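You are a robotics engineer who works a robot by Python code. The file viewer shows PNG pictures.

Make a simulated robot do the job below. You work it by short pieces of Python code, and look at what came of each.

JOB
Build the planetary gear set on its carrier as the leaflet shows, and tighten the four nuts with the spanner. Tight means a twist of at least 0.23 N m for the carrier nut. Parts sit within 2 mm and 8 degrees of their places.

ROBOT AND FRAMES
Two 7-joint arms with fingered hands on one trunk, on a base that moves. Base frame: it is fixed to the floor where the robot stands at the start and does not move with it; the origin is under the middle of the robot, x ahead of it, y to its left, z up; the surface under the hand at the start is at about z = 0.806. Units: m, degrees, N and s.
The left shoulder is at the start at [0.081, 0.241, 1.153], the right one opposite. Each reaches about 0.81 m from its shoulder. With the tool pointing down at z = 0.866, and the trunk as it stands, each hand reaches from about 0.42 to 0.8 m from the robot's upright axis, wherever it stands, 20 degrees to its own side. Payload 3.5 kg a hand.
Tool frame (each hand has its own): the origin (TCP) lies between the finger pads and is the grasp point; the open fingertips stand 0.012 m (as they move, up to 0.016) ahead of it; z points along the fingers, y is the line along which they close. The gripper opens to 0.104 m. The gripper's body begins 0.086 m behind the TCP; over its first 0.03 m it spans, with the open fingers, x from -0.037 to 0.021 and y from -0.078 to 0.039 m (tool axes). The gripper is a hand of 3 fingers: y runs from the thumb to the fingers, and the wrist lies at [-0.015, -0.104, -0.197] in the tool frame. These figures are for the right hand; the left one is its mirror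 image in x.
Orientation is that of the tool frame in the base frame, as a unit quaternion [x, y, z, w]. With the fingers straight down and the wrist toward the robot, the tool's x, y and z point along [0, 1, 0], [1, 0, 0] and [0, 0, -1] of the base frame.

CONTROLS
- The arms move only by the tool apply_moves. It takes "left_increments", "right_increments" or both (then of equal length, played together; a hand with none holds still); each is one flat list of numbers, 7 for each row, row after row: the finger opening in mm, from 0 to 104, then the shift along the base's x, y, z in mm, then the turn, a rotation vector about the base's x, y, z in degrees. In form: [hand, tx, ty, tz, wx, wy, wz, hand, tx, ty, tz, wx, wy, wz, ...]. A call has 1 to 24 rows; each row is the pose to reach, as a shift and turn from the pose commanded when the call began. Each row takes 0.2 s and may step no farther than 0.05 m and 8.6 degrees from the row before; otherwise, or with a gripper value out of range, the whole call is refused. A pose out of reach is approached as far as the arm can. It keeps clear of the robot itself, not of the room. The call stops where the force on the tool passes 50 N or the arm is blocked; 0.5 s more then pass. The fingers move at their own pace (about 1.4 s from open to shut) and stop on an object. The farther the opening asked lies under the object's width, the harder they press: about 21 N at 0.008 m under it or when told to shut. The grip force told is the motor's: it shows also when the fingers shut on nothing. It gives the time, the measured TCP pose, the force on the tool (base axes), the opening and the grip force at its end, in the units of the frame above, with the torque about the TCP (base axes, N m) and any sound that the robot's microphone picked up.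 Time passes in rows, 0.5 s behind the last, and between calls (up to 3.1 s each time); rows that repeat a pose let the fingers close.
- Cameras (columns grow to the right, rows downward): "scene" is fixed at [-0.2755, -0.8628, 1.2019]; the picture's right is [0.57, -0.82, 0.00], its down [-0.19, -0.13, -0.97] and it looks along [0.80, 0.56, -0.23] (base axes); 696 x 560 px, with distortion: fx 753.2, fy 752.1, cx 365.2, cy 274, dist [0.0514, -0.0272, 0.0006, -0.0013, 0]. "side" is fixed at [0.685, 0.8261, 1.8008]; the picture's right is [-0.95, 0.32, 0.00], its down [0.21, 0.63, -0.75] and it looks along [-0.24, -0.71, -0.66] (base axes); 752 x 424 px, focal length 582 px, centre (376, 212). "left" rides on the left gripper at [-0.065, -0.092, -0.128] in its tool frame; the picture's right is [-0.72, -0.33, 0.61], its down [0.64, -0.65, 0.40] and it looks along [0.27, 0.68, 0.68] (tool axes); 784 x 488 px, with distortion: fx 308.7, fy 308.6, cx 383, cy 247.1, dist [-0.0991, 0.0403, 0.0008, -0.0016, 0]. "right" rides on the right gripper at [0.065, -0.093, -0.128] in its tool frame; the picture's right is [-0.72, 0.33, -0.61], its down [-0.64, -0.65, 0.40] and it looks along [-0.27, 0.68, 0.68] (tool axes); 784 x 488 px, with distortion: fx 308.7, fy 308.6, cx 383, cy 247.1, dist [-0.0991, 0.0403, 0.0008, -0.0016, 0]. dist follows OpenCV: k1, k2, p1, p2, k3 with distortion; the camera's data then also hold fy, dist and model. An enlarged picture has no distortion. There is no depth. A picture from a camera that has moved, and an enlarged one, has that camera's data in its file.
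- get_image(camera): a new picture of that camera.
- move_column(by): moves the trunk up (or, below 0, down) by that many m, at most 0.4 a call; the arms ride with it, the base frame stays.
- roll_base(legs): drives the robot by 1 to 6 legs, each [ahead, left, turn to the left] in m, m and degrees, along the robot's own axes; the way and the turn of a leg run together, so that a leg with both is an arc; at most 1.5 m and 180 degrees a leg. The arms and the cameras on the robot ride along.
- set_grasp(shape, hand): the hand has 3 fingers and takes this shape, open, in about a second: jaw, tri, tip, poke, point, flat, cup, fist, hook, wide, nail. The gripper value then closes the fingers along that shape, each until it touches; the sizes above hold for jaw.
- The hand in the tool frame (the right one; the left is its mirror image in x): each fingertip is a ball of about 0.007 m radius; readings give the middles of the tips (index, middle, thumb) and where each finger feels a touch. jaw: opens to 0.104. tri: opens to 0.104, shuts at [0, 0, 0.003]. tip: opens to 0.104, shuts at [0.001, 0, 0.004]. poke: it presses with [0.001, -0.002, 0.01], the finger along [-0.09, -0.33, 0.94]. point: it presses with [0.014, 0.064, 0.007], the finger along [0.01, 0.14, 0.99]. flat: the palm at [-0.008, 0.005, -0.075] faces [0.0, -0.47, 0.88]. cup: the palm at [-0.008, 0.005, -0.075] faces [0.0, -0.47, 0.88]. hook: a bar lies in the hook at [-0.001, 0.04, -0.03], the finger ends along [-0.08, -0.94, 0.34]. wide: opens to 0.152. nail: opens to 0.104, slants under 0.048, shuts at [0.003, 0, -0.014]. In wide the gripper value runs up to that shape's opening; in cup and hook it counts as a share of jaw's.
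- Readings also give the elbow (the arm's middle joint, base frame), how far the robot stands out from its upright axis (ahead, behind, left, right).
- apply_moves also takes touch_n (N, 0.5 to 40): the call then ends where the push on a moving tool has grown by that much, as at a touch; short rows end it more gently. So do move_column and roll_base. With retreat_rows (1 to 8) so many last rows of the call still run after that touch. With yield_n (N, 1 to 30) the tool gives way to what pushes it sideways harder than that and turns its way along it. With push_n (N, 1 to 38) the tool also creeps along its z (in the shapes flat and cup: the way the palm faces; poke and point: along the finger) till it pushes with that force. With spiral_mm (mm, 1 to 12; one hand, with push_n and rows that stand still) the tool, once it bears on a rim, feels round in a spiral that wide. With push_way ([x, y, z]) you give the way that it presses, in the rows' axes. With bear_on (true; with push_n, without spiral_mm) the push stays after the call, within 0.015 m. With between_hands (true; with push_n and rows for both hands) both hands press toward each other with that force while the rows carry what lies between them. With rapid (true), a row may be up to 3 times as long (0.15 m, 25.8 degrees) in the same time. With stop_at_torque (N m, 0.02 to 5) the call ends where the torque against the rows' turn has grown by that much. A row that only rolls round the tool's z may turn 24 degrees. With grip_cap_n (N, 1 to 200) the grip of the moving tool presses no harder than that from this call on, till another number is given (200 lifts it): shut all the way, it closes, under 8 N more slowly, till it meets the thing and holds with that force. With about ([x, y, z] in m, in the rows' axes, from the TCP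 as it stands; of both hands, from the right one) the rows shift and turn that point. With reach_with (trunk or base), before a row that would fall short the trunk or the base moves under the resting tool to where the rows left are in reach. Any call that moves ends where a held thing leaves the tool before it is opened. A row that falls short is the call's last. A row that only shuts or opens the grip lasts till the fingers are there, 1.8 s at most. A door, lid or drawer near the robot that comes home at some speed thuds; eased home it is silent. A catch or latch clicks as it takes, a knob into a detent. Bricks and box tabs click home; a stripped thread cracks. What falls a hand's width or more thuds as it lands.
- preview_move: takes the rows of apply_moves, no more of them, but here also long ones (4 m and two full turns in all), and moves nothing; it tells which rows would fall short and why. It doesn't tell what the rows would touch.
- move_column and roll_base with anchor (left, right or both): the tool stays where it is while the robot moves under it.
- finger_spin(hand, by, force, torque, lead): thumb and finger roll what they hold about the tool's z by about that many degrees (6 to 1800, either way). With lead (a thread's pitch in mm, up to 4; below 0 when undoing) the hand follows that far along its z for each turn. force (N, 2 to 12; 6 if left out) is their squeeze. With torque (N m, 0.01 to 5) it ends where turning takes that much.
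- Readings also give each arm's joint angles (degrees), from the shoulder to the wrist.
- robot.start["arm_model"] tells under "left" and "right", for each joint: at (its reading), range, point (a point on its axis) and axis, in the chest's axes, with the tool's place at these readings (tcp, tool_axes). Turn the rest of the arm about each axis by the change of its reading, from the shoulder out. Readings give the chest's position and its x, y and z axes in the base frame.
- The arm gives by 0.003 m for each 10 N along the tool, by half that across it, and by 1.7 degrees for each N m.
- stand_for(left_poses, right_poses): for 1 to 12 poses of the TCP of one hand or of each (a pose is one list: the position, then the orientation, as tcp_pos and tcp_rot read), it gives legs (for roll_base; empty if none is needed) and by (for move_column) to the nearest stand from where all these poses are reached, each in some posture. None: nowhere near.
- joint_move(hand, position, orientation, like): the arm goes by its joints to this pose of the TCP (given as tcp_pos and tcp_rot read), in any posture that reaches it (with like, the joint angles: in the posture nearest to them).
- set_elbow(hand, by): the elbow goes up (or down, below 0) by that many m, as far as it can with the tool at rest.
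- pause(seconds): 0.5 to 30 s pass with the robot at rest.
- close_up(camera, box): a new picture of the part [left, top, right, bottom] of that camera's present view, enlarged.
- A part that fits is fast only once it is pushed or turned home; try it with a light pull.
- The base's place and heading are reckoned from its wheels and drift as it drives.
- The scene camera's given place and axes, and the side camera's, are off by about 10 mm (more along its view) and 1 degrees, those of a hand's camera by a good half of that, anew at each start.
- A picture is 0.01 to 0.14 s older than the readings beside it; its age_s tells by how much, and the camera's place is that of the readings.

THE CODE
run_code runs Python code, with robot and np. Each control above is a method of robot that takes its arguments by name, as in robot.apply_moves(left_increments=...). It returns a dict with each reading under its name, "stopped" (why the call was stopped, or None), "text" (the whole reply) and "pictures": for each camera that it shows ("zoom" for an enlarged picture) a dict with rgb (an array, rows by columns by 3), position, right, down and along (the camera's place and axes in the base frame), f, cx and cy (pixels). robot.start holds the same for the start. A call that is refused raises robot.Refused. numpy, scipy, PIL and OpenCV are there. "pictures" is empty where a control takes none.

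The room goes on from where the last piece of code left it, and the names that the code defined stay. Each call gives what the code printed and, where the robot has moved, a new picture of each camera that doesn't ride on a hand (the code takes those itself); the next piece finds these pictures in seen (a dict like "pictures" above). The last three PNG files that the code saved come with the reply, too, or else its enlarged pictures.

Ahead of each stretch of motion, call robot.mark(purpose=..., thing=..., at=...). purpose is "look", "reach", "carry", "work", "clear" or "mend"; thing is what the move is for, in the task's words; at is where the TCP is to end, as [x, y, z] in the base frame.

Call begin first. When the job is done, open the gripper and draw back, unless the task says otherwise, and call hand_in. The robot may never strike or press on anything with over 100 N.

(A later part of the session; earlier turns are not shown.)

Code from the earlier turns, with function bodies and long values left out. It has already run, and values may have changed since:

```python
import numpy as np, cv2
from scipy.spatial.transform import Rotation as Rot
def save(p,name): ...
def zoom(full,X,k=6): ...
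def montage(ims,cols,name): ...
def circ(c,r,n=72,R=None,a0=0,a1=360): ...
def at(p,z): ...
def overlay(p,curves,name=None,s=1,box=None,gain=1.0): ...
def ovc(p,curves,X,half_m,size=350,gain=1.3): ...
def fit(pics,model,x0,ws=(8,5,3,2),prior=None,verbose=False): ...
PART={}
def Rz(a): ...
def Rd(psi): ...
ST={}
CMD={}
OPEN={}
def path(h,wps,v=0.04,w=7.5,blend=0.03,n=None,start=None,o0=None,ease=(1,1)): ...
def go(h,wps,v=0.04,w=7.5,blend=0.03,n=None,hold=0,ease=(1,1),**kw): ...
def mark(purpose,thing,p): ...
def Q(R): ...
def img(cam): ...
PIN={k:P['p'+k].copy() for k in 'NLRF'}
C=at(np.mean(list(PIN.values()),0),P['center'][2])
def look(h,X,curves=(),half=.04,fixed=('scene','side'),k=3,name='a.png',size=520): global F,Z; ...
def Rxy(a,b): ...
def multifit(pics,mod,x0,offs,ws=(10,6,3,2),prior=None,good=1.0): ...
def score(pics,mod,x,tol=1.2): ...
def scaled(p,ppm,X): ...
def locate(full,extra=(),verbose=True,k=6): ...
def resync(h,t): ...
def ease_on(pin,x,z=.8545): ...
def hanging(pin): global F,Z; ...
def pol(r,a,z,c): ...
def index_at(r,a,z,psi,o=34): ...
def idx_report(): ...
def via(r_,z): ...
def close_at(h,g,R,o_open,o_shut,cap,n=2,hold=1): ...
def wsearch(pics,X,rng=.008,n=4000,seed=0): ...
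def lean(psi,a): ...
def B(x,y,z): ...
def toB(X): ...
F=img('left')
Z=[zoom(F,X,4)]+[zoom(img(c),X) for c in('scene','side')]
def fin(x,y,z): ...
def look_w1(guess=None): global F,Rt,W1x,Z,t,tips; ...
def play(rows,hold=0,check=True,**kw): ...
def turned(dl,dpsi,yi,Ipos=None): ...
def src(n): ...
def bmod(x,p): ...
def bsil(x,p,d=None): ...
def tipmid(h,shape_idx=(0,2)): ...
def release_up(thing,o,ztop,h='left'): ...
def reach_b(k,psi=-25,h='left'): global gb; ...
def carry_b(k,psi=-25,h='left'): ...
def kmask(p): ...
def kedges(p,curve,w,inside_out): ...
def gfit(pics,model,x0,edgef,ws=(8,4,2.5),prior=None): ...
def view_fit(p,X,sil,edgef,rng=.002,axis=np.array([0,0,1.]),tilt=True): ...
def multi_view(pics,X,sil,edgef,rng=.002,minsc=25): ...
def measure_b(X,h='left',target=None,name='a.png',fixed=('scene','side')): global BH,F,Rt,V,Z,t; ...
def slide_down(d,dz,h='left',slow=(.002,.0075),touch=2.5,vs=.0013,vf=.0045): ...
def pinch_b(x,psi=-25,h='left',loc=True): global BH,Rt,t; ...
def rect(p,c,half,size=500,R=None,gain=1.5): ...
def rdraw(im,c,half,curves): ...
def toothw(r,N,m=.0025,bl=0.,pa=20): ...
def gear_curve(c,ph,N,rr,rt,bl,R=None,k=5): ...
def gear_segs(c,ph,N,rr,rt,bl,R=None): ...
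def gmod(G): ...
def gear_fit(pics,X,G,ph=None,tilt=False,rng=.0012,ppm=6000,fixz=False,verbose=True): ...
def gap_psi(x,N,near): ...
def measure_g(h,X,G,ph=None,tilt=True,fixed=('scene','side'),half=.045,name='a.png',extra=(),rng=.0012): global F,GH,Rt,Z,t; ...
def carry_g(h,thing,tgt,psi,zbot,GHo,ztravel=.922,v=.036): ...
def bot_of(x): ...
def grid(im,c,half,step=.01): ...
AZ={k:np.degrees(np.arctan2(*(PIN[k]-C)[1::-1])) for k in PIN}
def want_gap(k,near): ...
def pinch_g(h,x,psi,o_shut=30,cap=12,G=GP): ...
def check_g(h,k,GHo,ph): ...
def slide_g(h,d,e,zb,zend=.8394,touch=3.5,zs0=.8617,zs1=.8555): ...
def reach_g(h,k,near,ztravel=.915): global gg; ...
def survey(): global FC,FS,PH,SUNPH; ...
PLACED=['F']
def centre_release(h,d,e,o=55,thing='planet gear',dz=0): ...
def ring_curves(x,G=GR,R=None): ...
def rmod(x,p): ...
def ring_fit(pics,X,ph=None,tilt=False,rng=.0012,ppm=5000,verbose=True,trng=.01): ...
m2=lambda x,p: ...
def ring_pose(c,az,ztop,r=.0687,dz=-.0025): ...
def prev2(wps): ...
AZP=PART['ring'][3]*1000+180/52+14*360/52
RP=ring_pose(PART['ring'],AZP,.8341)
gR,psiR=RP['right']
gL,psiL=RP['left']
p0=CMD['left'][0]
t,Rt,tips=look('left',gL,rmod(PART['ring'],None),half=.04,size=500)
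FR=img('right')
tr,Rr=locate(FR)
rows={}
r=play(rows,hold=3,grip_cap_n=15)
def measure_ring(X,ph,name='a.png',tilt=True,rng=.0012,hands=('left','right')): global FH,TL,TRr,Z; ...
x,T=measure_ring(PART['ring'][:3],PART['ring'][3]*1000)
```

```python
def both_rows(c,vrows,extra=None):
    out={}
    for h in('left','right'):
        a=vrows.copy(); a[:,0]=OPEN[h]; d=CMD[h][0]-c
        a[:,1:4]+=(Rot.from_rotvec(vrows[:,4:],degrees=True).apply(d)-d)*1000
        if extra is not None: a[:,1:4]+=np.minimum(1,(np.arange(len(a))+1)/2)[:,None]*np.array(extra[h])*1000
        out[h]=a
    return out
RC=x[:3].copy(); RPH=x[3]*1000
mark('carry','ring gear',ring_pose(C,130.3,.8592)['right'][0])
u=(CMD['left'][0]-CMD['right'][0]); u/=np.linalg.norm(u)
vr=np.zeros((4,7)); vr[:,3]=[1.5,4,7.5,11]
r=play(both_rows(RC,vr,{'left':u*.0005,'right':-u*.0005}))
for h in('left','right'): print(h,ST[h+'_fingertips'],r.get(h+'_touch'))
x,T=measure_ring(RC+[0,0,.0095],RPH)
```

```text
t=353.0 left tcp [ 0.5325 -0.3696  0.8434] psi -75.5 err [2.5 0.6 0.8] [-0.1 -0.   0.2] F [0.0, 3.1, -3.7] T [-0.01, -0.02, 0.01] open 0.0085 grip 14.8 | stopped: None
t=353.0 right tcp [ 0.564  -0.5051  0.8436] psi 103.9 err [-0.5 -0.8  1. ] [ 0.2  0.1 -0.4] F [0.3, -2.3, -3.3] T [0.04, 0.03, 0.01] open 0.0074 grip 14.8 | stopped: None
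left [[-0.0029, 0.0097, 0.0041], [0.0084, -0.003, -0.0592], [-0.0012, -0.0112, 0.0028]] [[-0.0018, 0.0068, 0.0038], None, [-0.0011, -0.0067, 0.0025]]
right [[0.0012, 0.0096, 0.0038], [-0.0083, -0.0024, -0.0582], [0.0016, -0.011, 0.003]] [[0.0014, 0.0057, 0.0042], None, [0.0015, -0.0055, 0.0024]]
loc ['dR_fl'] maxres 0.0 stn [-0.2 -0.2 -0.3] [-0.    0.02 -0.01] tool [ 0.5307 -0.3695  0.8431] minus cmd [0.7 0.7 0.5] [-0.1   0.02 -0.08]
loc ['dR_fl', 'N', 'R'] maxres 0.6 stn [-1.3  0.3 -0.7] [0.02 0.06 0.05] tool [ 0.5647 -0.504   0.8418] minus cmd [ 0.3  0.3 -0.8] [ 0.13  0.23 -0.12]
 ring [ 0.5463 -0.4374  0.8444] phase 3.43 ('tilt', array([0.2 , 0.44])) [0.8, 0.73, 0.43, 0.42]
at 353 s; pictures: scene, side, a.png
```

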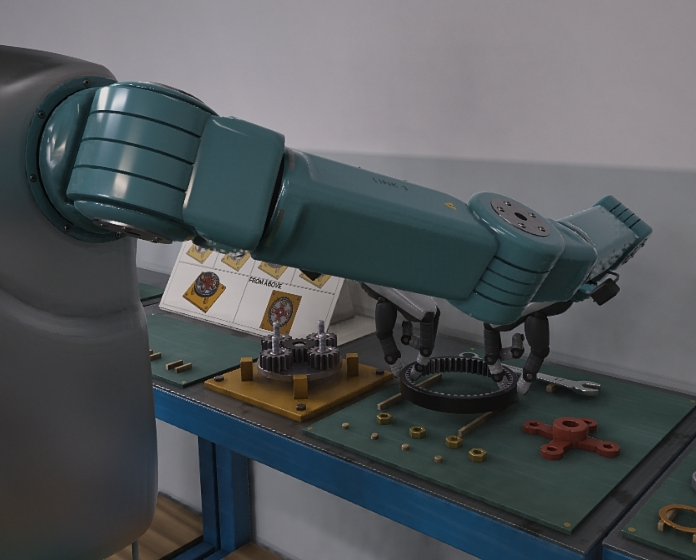

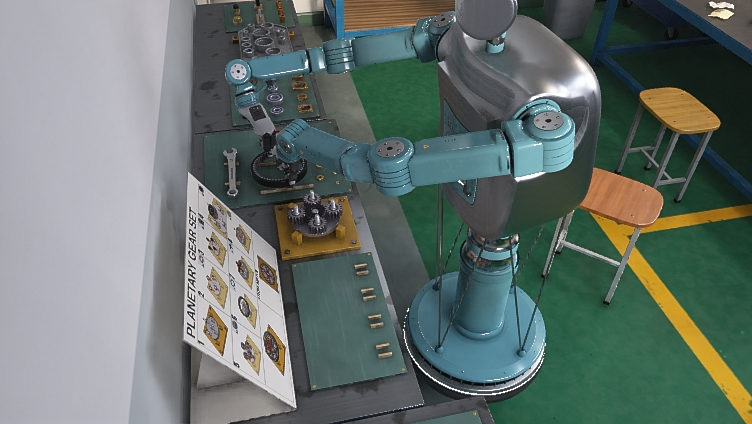

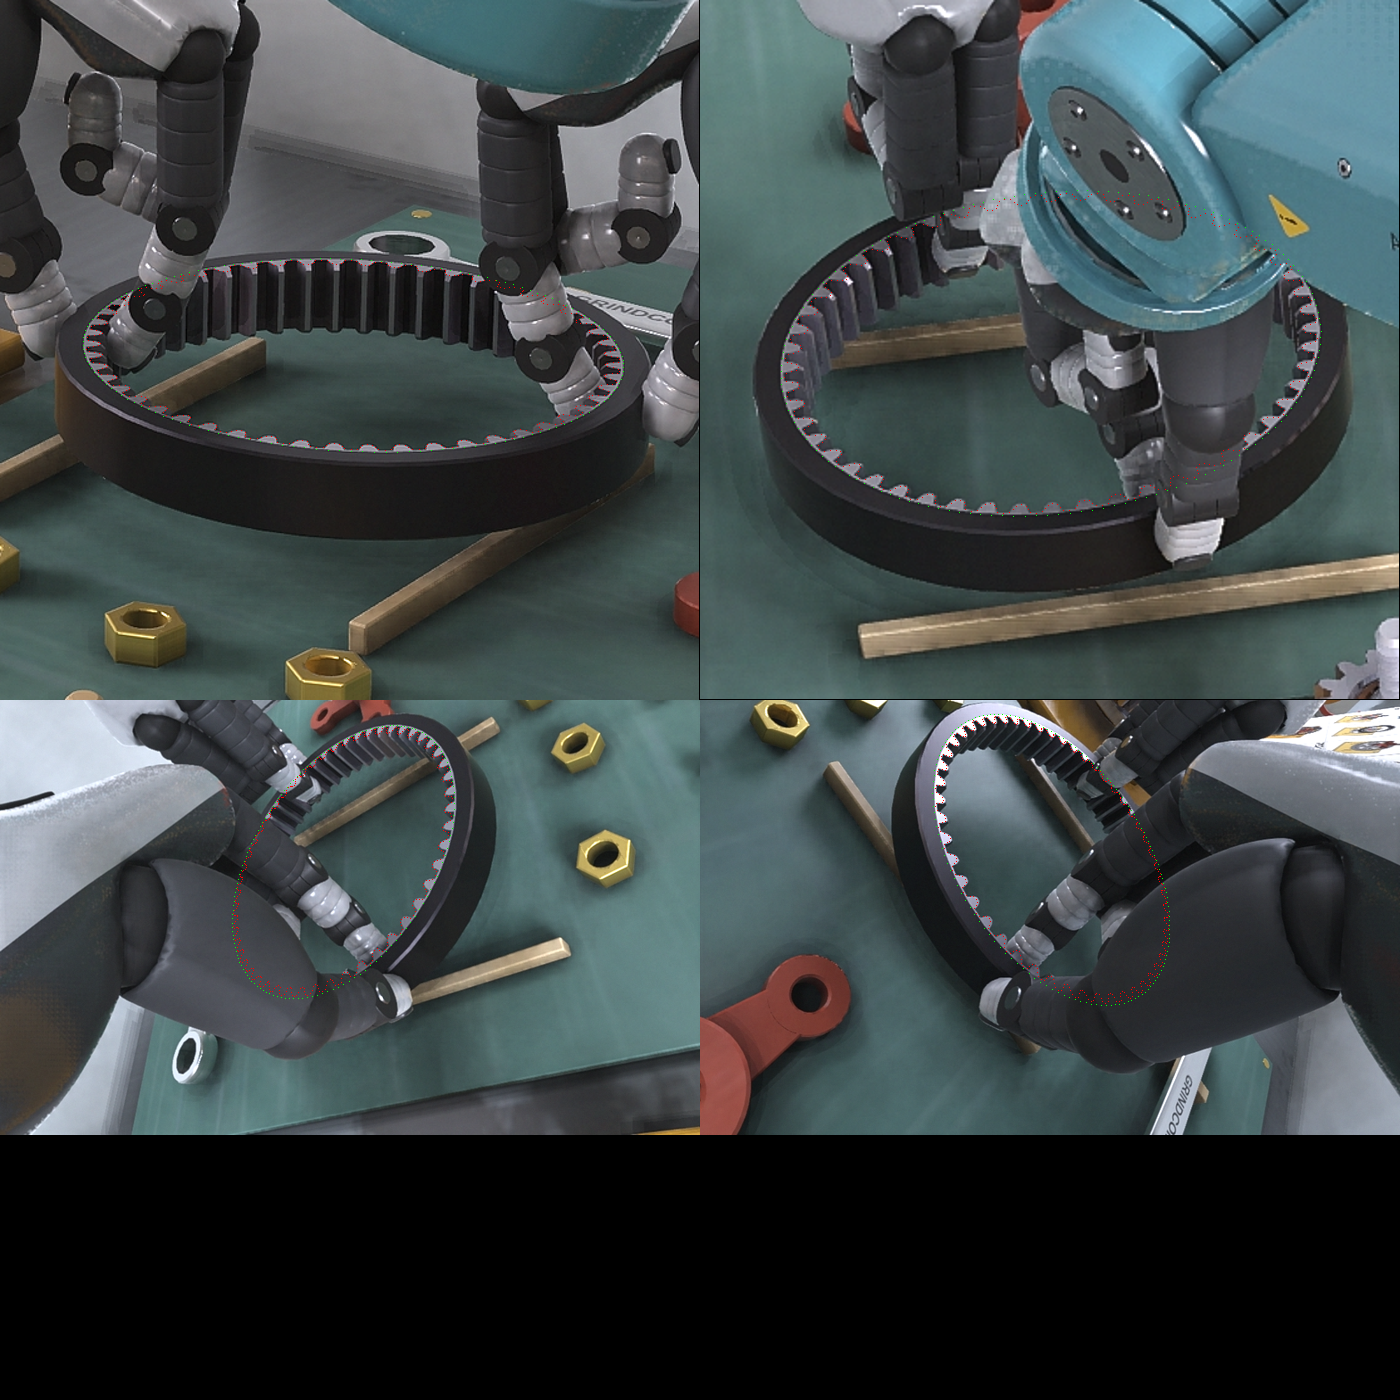

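```python
RC=x[:3].copy(); RPH=x[3]*1000%(360/52)
tk={k:np.array([-np.sin(np.radians(AZ[k])),np.cos(np.radians(AZ[k]))]) for k in AZ}
def ring_target():
    A=[];s=[]
    for k,xk in PH.items():
        g=gap_psi(xk,16,AZ[k]); s.append((xk[:2]-PIN[k][:2])@tk[k]+.02*np.radians(g-AZ[k])+.065*np.radians((AZ[k]+5.06+45)%90-45)); A.append([*tk[k],.065])
    sol=np.linalg.lstsq(np.array(A),np.array(s),rcond=None)[0]; print('res',((np.array(A)@sol-s)*1000).round(2))
    return C[:2]+sol[:2],-5.06+np.degrees(sol[2])
RT,RA=ring_target(); print((RT-C[:2])*1000,RA)
turn=(RA+135)-(RPH+180/52+14*360/52); print(turn)
d=at(RT,0)-at(RC,0); d/=np.linalg.norm(d)
vr=path('left',[(at(RC,.875),0,None),(at(RC,.917)+d*.04,turn*.17,None),(at(RT,.917),turn,None),(at(RT,.8850),turn,None)],v=.022,blend=.02,start=(RC,Rd(0)))
print(len(vr))
r=play(both_rows(RC,vr,{'left':u*.0005,'right':-u*.0005}))
for h in('left','right'): print(h,ST[h+'_fingertips'],r.get(h+'_touch'),ST[h+'_joint angles'])
if not r['stopped']: x,T=measure_ring(at(RT,.885),RA,rng=.002)
```

```text
res [ 0.18  0.18 -0.18 -0.18]
[ 0.0067 -0.4941] -4.70521034112854
26.475500856448917
18
t=357.1 left tcp [ 0.4542 -0.1557  0.8839] psi -49.5 err [0.  2.9 0.7] [ 0.1  0.3 -0.3] F [-1.4, 1.7, -4.1] T [0.0, -0.02, -0.02] open 0.0084 grip 15.0 | stopped: None
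t=357.1 right tcp [ 0.5442 -0.2634  0.8816] psi 130.6 err [-0.9  0.9 -1.6] [ 0.3  0.5 -0.2] F [0.7, -1.1, -4.0] T [0.01, 0.0, -0.01] open 0.0072 grip 15.5 | stopped: None
left [[-0.0029, 0.0097, 0.0041], [0.0084, -0.003, -0.0592], [-0.0021, -0.0112, 0.0028]] [[-0.002, 0.0072, 0.0041], None, [-0.0019, -0.0049, 0.0026]] [94.6, 35.1, -98.0, 118.6, 55.9, -53.6, 44.5]
right [[0.0013, 0.0099, 0.0049], [-0.0081, -0.0018, -0.0589], [-0.0004, -0.0104, 0.0035]] [[0.0012, 0.0071, 0.0038], None, [-0.001, -0.006, 0.0031]] [80.6, 9.4, -58.4, 46.7, 94.4, -101.1, -94.5]
loc ['dL_nr', 'dL_fr', 'dR_nl', 'N', 'R'] maxres 1.9 stn [-0.4 -1.3 -1.2] [-0.1   0.05  0.04] tool [ 0.4535 -0.1573  0.8835] minus cmd [-0.7  1.3  0.3] [ 0.09  0.35 -0.34]
loc ['dR_nl', 'N', 'R'] maxres 0.4 stn [-3.2 -0.  -2. ] [ 0.04  0.12 -0.07] tool [ 0.5437 -0.2631  0.8814] minus cmd [-1.4  1.2 -1.8] [ 0.24  0.68 -0.14]
 ring [ 0.4974 -0.2112  0.8852] phase 2.81 ('tilt', array([0.79, 0.64])) [0.77, 0.73, 0.48, 0.38]
at 357 s; pictures: scene, side, a.png
```

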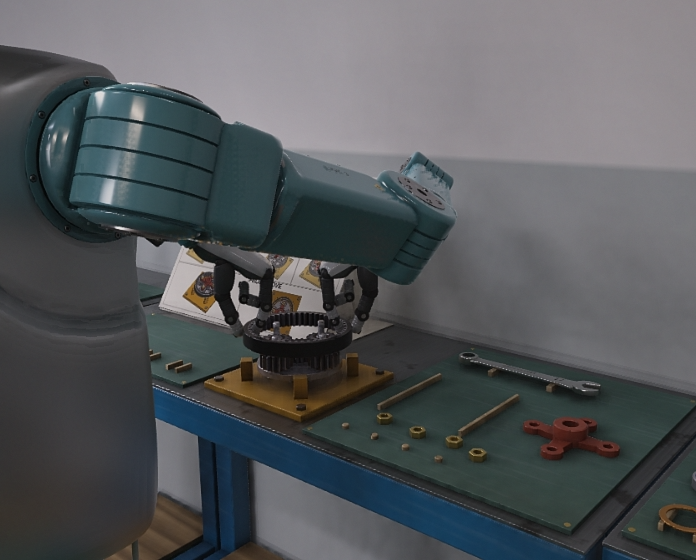

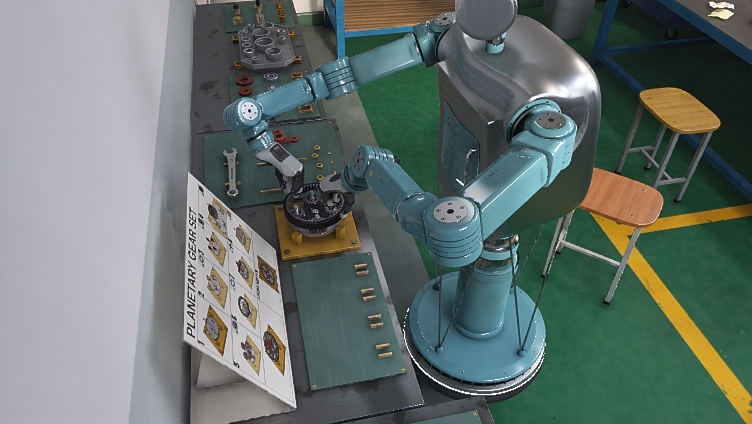

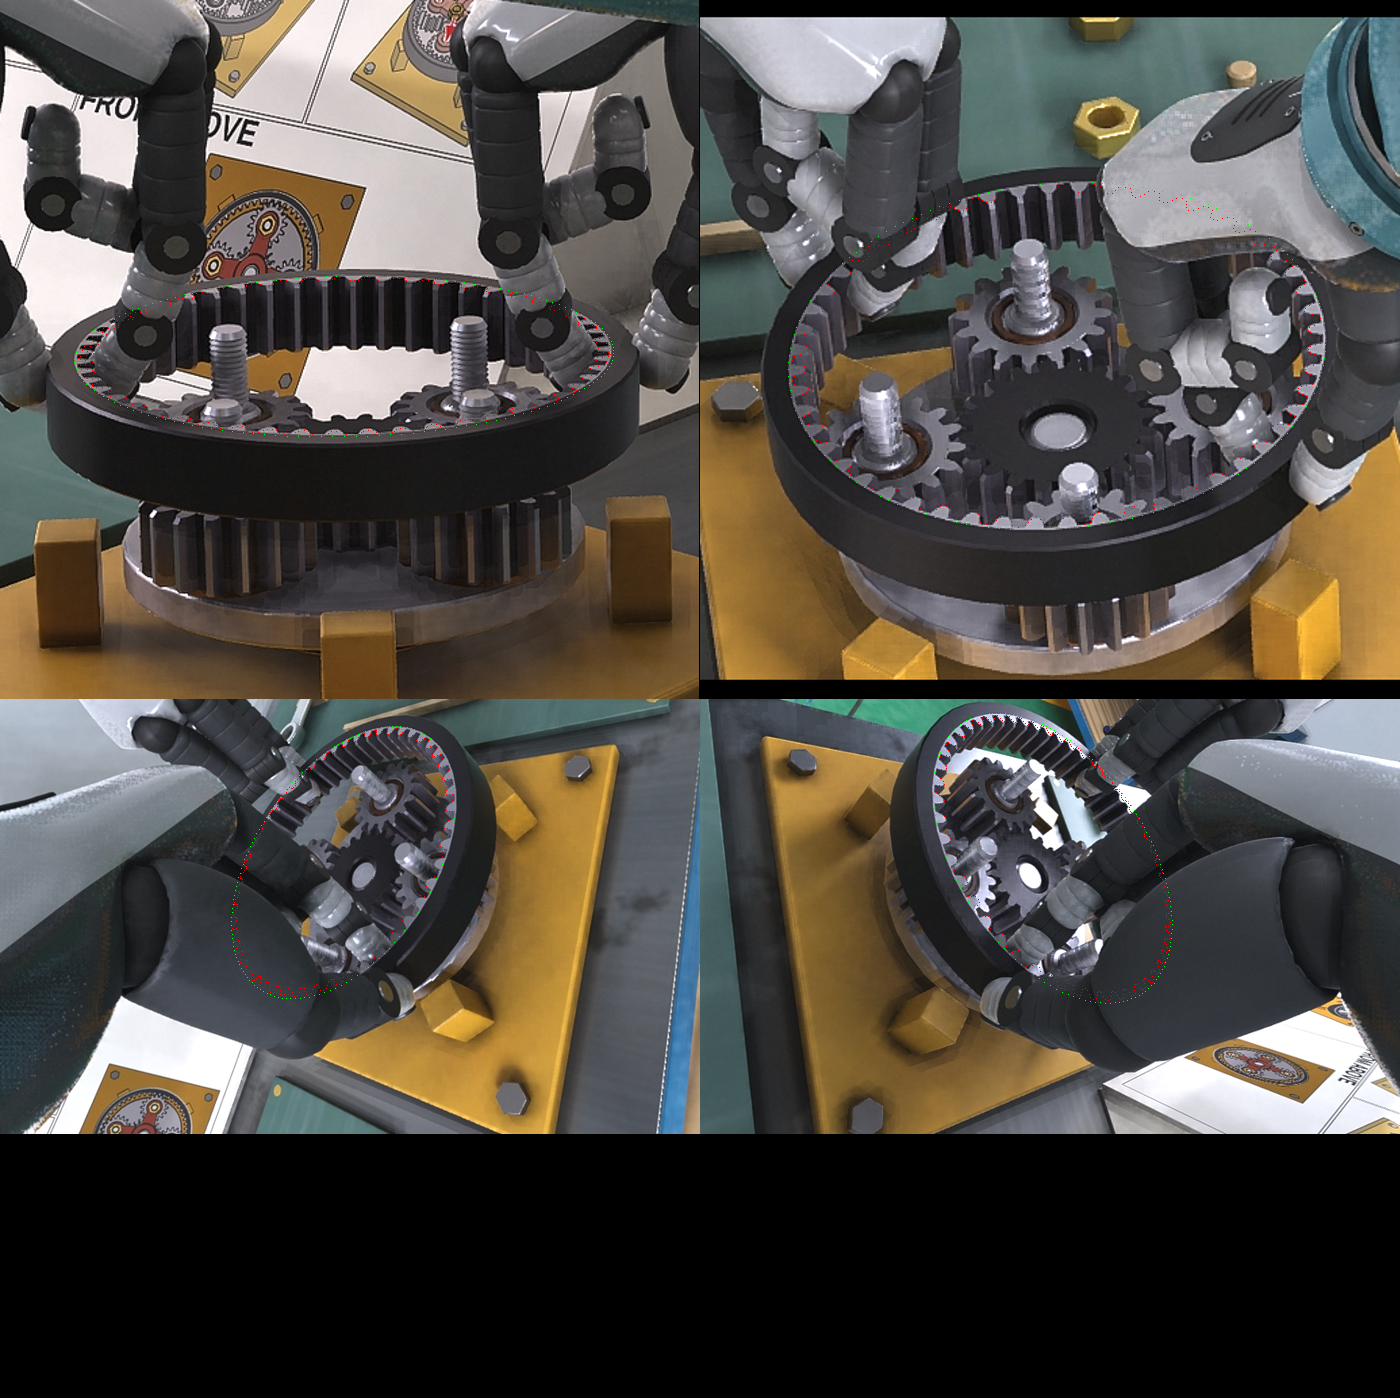

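```python
def ring_err(x):
    n=Rxy(x[4]*10,x[5]*10)[:,2]; b=x[:3]-n*.02; pitch=360/52; e=(RA-x[3]*1000+pitch/2)%pitch-pitch/2
    print('target minus bottom',((RT-b[:2])*1000).round(2),'minus top',((RT-x[:2])*1000).round(2),'bottom z %.4f'%b[2],'turn %.2f'%e); return b,e
b,e=ring_err(x)
dd=np.r_[(RT-x[:2])*1000,(.8615-b[2])*1000]; rv=np.r_[-np.degrees(x[4:]*10),e]
vr=np.array([[0,*(dd*f),*(rv*f)] for f in(.5,1)])
r=play(both_rows(x[:3],vr))
x,T=measure_ring(at(RT,.8815),RA,rng=.0008); b,e=ring_err(x)
x2,_=ring_fit(Z[:2],x[:3],x[3]*1000,tilt=True,rng=.0004); ring_err(x2)
```

```text
target minus bottom [ 1.66 -1.09] minus top [ 1.44 -0.81] bottom z 0.8652 turn -0.60
t=358.0 left tcp [ 0.4564 -0.1577  0.8796] psi -49.5 err [0.2 1.3 1.3] [0.1 0.5 0.3] F [-1.3, 1.7, -3.6] T [0.0, 0.0, -0.01] open 0.0084 grip 14.9 | stopped: None
t=358.0 right tcp [ 0.5458 -0.2648  0.8797] psi 130.0 err [-0.2  0.8 -1.1] [ 0.5  0.  -0.2] F [0.9, -0.9, -4.7] T [0.0, 0.05, 0.01] open 0.0072 grip 14.9 | stopped: None
loc ['dL_fr', 'dR_nl', 'N', 'R'] maxres 1.7 stn [-0.1 -0.3 -0.3] [-0.03 -0.07  0.04] tool [ 0.4561 -0.1579  0.8791] minus cmd [-0.1  1.1  0.9] [0.1  0.53 0.23]
loc ['dR_nl', 'N', 'R'] maxres 0.6 stn [-2.1 -0.6 -1.5] [ 0.01  0.25 -0.03] tool [ 0.5451 -0.2647  0.879 ] minus cmd [-0.9  0.9 -1.8] [ 0.57  0.38 -0.17]
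 ring [ 0.4993 -0.2124  0.8815] phase 2.18 ('tilt', array([ 0.03, -0.15])) [0.79, 0.75, 0.54, 0.49]
target minus bottom [-0.48  0.34] minus top [-0.43  0.36] bottom z 0.8615 turn 0.03
 ring [ 0.4992 -0.2124  0.8816] phase 2.15 ('tilt', array([-0.03, -0.09])) [0.8, 0.74]
target minus bottom [-0.38  0.33] minus top [-0.35  0.32] bottom z 0.8616 turn 0.07
at 358 s; pictures: scene, side, a.png
```

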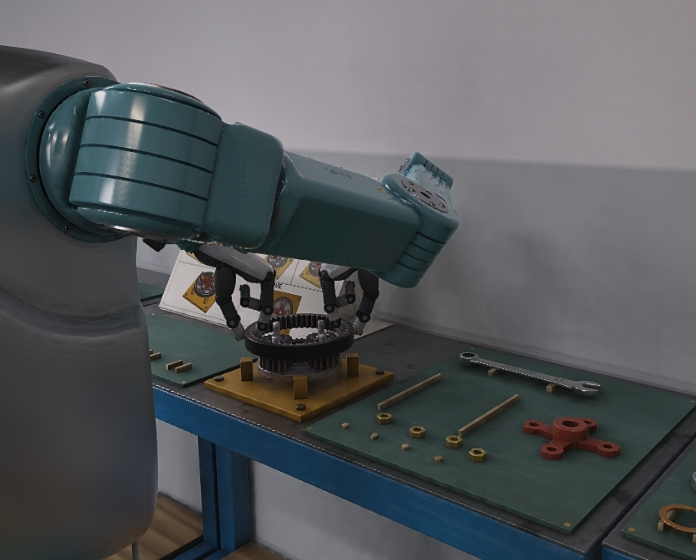

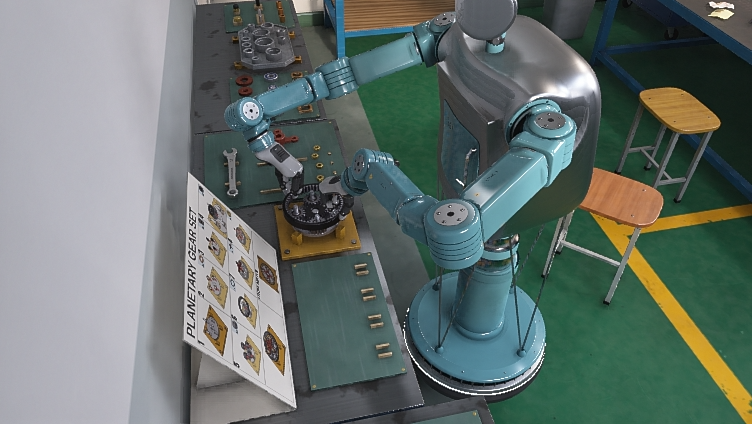

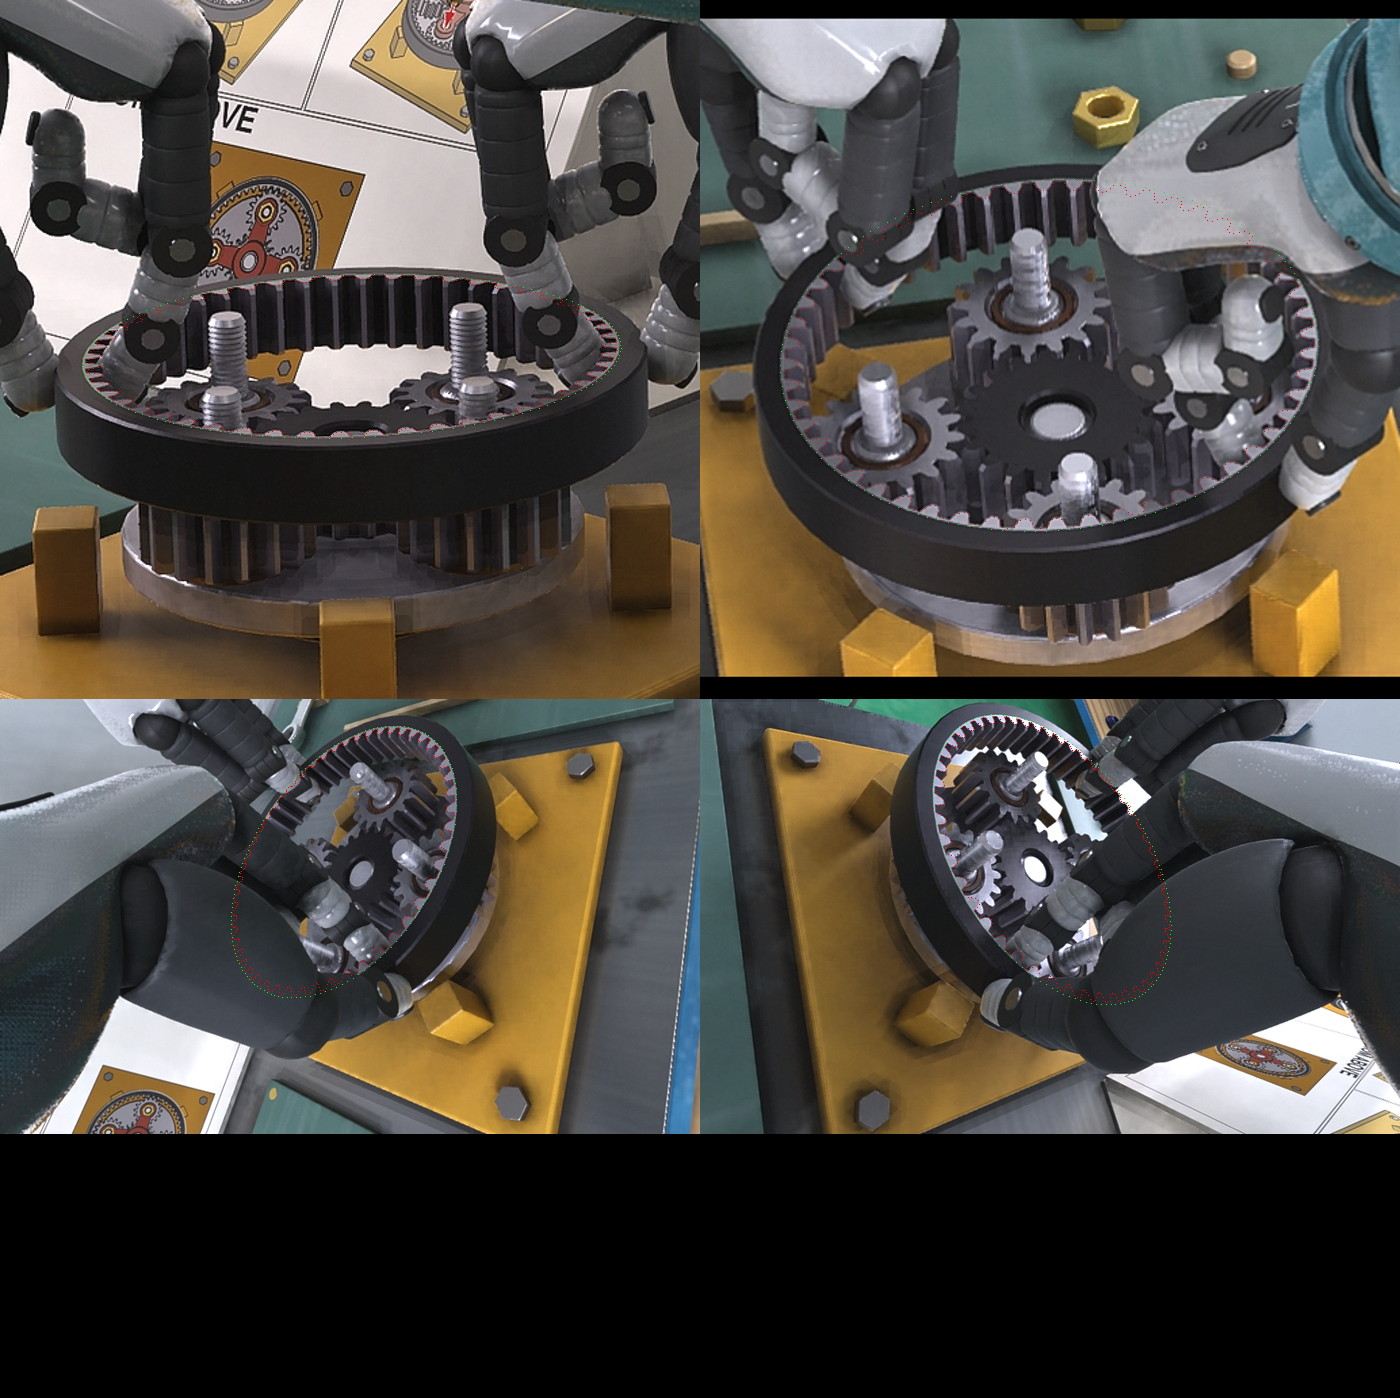

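```python
vr=np.array([[0,-.5,.45,z,0,0,.05] for z in(-.5,-1.6,-2.8,-4,-5.5,-7.5)])
r=play(both_rows(x[:3],vr),touch_n=3)
x,T=measure_ring(at(RT,.874),RA,rng=.0008); b,e=ring_err(x)
```

```text
t=359.5 left tcp [ 0.4561 -0.1581  0.8713] psi -49.5 err [0.4 0.5 0.5] [-0.3  0.2  0.3] F [-1.7, 0.9, -2.7] T [-0.06, -0.02, -0.01] open 0.0084 grip 14.6 | stopped: None
t=359.5 right tcp [ 0.5457 -0.2646  0.8729] psi 130.0 err [ 0.2  0.5 -0.4] [ 0.5  0.  -0.2] F [1.4, -1.3, -3.5] T [-0.01, -0.01, -0.06] open 0.0072 grip 14.6 | stopped: None
loc ['dL_fr', 'dR_nl', 'N', 'R'] maxres 1.8 stn [ 0.2 -0.3 -0.4] [-0.04 -0.    0.09] tool [ 0.4551 -0.1578  0.8711] minus cmd [-0.6  0.8  0.3] [-0.37  0.25  0.17]
loc ['dR_nl', 'N', 'R'] maxres 0.8 stn [-2.6  0.1 -1.7] [ 0.09  0.09 -0.15] tool [ 0.5447 -0.2642  0.8727] minus cmd [-0.8  0.9 -0.6] [ 0.46  0.32 -0.23]
 ring [ 0.4988 -0.2117  0.8749] phase 2.29 ('tilt', array([-0.53, -0.5 ])) [0.77, 0.74, 0.4, 0.17]
target minus bottom [-0.14 -0.15] minus top [ 0.04 -0.34] bottom z 0.8549 turn -0.07
at 360 s; pictures: scene, side, a.png
```

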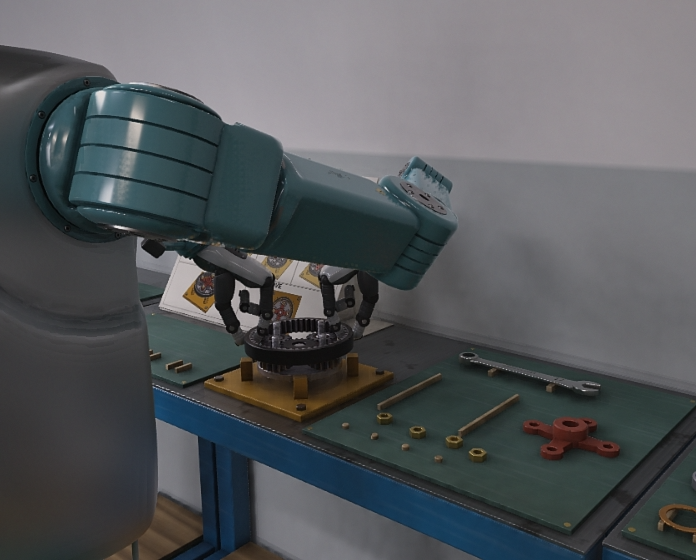

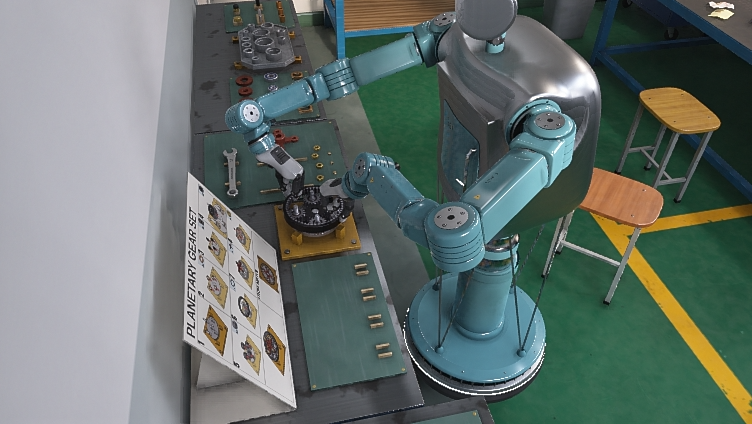

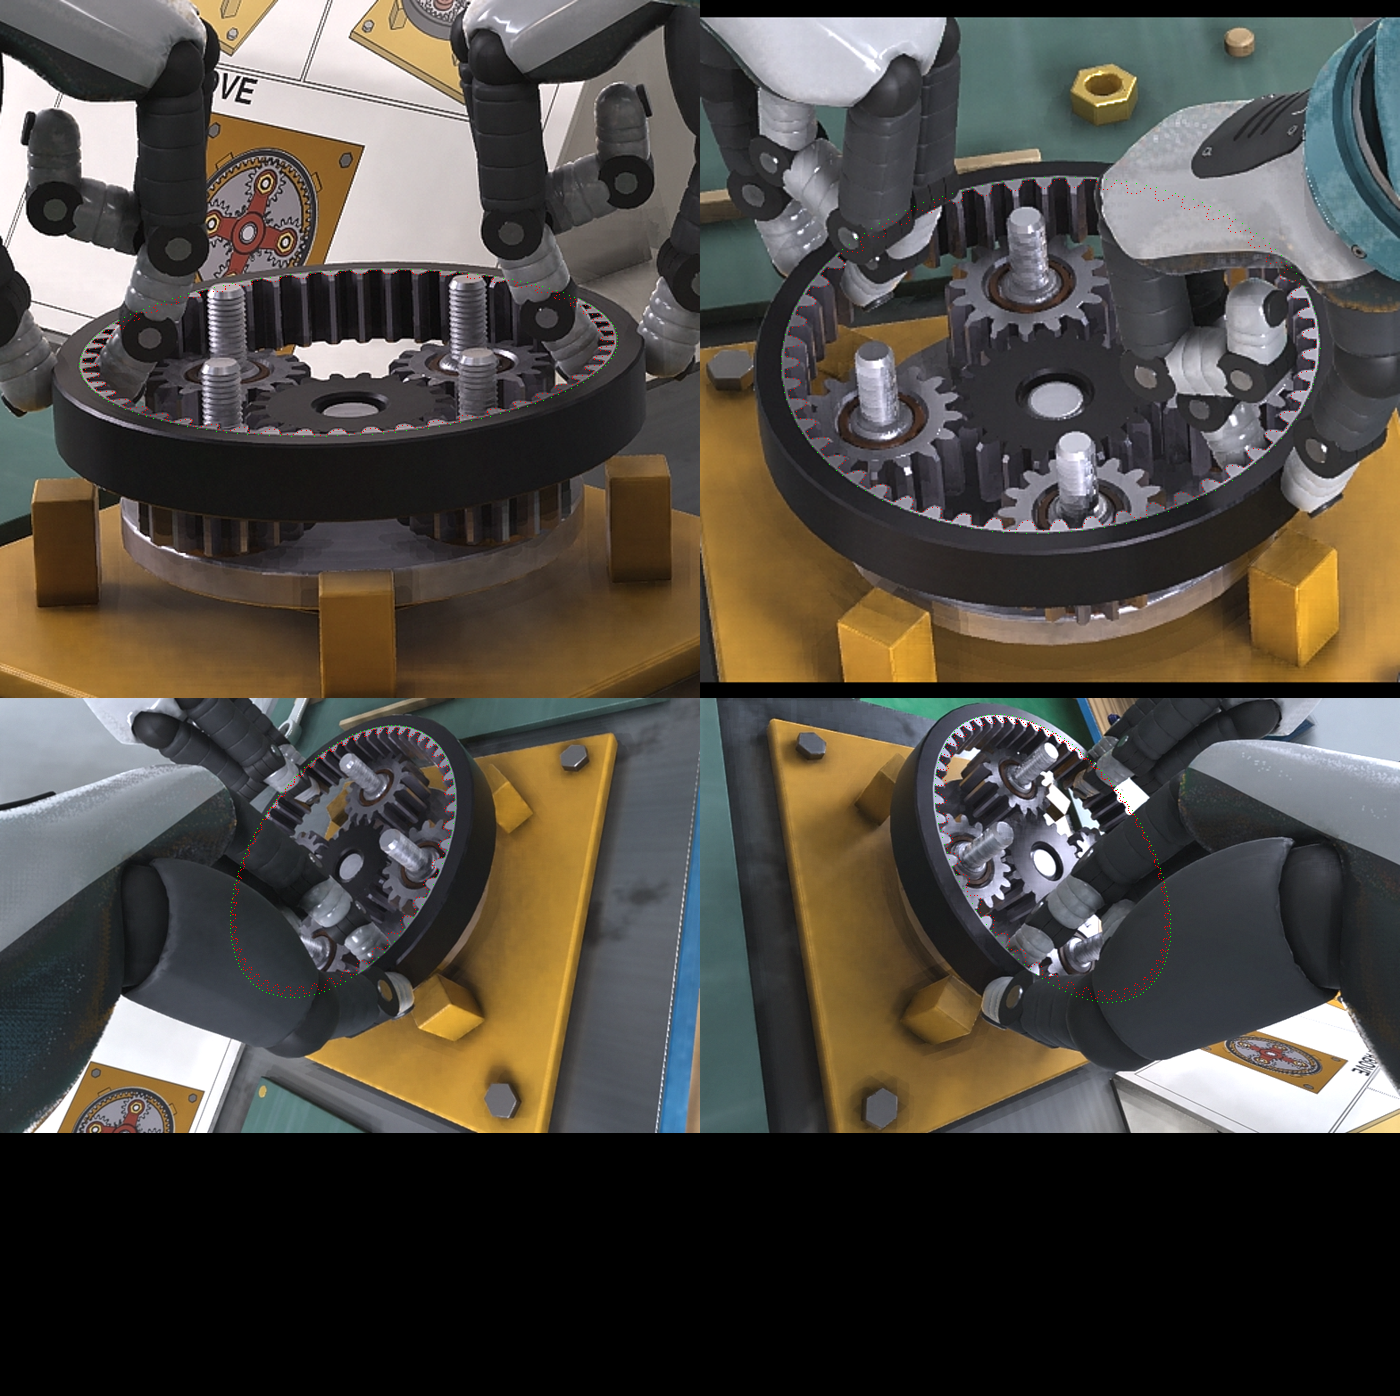

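```python
zs=np.array([-2,-5.5,-9.5,-13,-15,-16.0])
vr=np.array([[0,0,0,z,.45*min(1,-z/6),.45*min(1,-z/6),0] for z in zs])
r=play(both_rows(x[:3],vr),touch_n=5)
x,T=measure_ring(at(RT,.8595),RA,rng=.0008); b,e=ring_err(x)
```

```text
t=361.1 left tcp [ 0.4575 -0.1578  0.8567] psi -49.7 err [1.9 0.8 1.2] [-0.3  0.1  0.1] F [-0.3, -0.2, -0.5] T [-0.02, 0.02, -0.02] open 0.0084 grip 15.2 | stopped: None
t=361.1 right tcp [ 0.547  -0.2647  0.8573] psi 130.1 err [1.5 0.4 0.8] [ 0.2  0.3 -0.1] F [0.2, -0.7, -3.2] T [0.02, 0.03, -0.07] open 0.0072 grip 15.1 | stopped: None
loc ['dL_fr', 'dR_nl', 'N', 'R'] maxres 2.1 stn [ 0.5  0.1 -0.9] [-0.09  0.01 -0.05] tool [ 0.4566 -0.1576  0.8568] minus cmd [0.9 1.  1.3] [-0.39  0.09  0.17]
loc ['dR_nl', 'N', 'R'] maxres 0.7 stn [-2.4  0.2 -2.7] [ 0.02  0.23 -0.  ] tool [ 0.5455 -0.2643  0.8564] minus cmd [ 0.   0.8 -0. ] [0.18 0.47 0.01]
 ring [ 0.4997 -0.212   0.8592] phase 2.06 ('tilt', array([ 0.03, -0.04])) [0.75, 0.73, 0.54, 0.45]
target minus bottom [-0.87 -0.05] minus top [-0.86 -0.03] bottom z 0.8392 turn 0.15
at 361 s; pictures: scene, side, a.png
```

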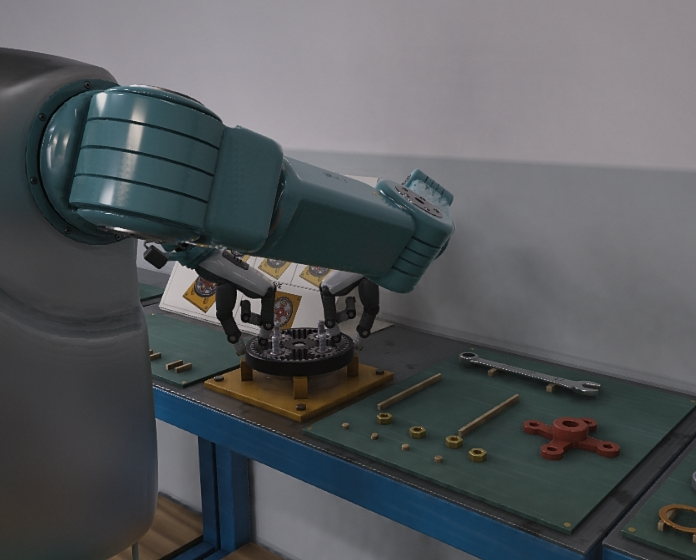

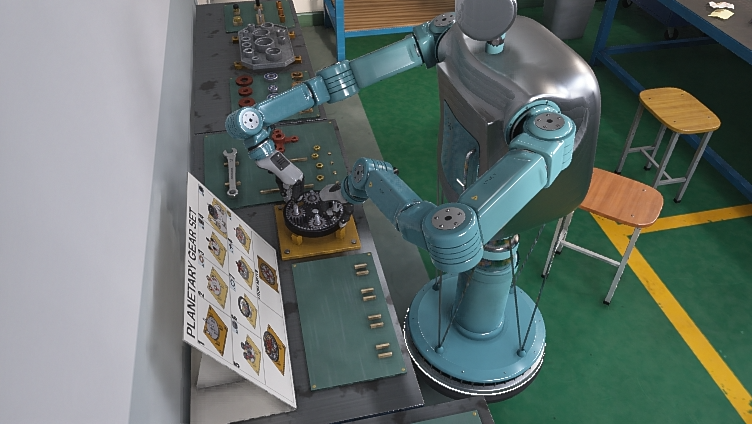

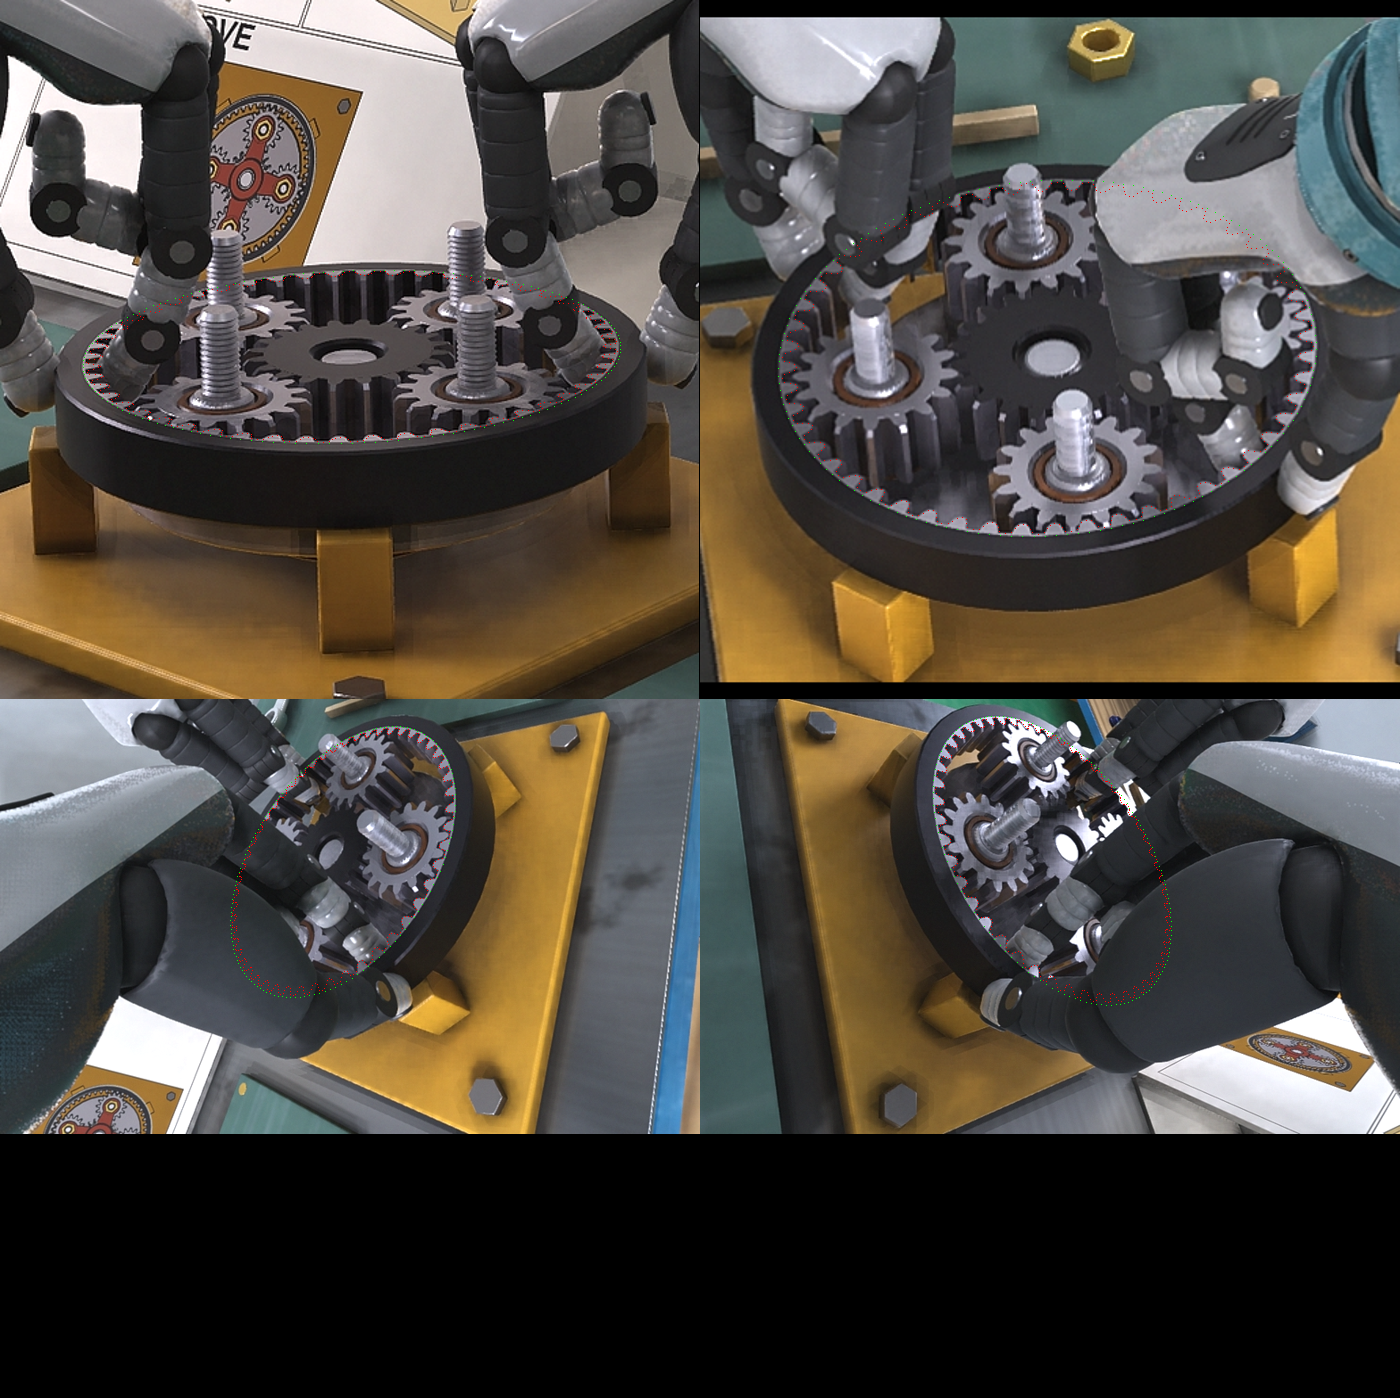

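```python
for h in T: resync(h,T[h][0])
FS=img('side'); FC=img('scene'); X=np.array([.520,-.595,.8142]); zc=zoom(FC,X,5); zs=zoom(FS,X,6)
SP=dict(rh=.0062,rb=.0118,hh=.012,ro=.0172,ri=.0098)
def spider_curves(x,S=SP):
    R=(Rxy(x[4]*10,x[5]*10) if len(x)>4 else np.eye(3))@Rz(x[3]*1000); c=np.array(x[:3]); out=[]
    for a in(0,90,180,270):
        q=c+R@np.array([.045*np.cos(np.radians(a)),.045*np.sin(np.radians(a)),0])
        out+=[circ(q,S['rh'],32,R),circ(q,S['rb'],32,R,a-125,a+125)]
    return out+[circ(c+R[:,2]*S['hh'],S['ro'],60,R),circ(c+R[:,2]*S['hh'],S['ri'],40,R)]
smod=lambda x,p:spider_curves(x)
pics=[scaled(q,6000,X) for q in(zc,zs)]
res=multifit(pics,smod,[*X,-.005],[(0,0),(.001,0),(-.001,0),(0,.001),(0,-.001)],ws=(6,4,2)); x=res[0][1]; print([round(r_[0],2) for r_ in res],(x*1000).round(2))
m2=lambda x,p:spider_curves(x[:4],dict(rh=x[4],rb=x[5],hh=x[6],ro=x[7],ri=x[8]))
x2=fit(pics,m2,[*x,*SP.values()],ws=(4,3,2)); print((x2*1000).round(2),score(pics,m2,x2))
montage([ovc(z,m2(x2,z),X,.065,size=760,gain=1.5) for z in(zc,zs)],2,'a.png')
```

```text
[np.float64(0.54), np.float64(0.54), np.float64(0.54), np.float64(0.54), np.float64(0.53)] [ 519.9  -595.36  814.27   -5.11]
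[ 519.85 -595.26  813.87   -5.05    5.46   12.56   13.53   19.21    8.92] 0.7978142076502732
at 361 s; pictures: a.png
```

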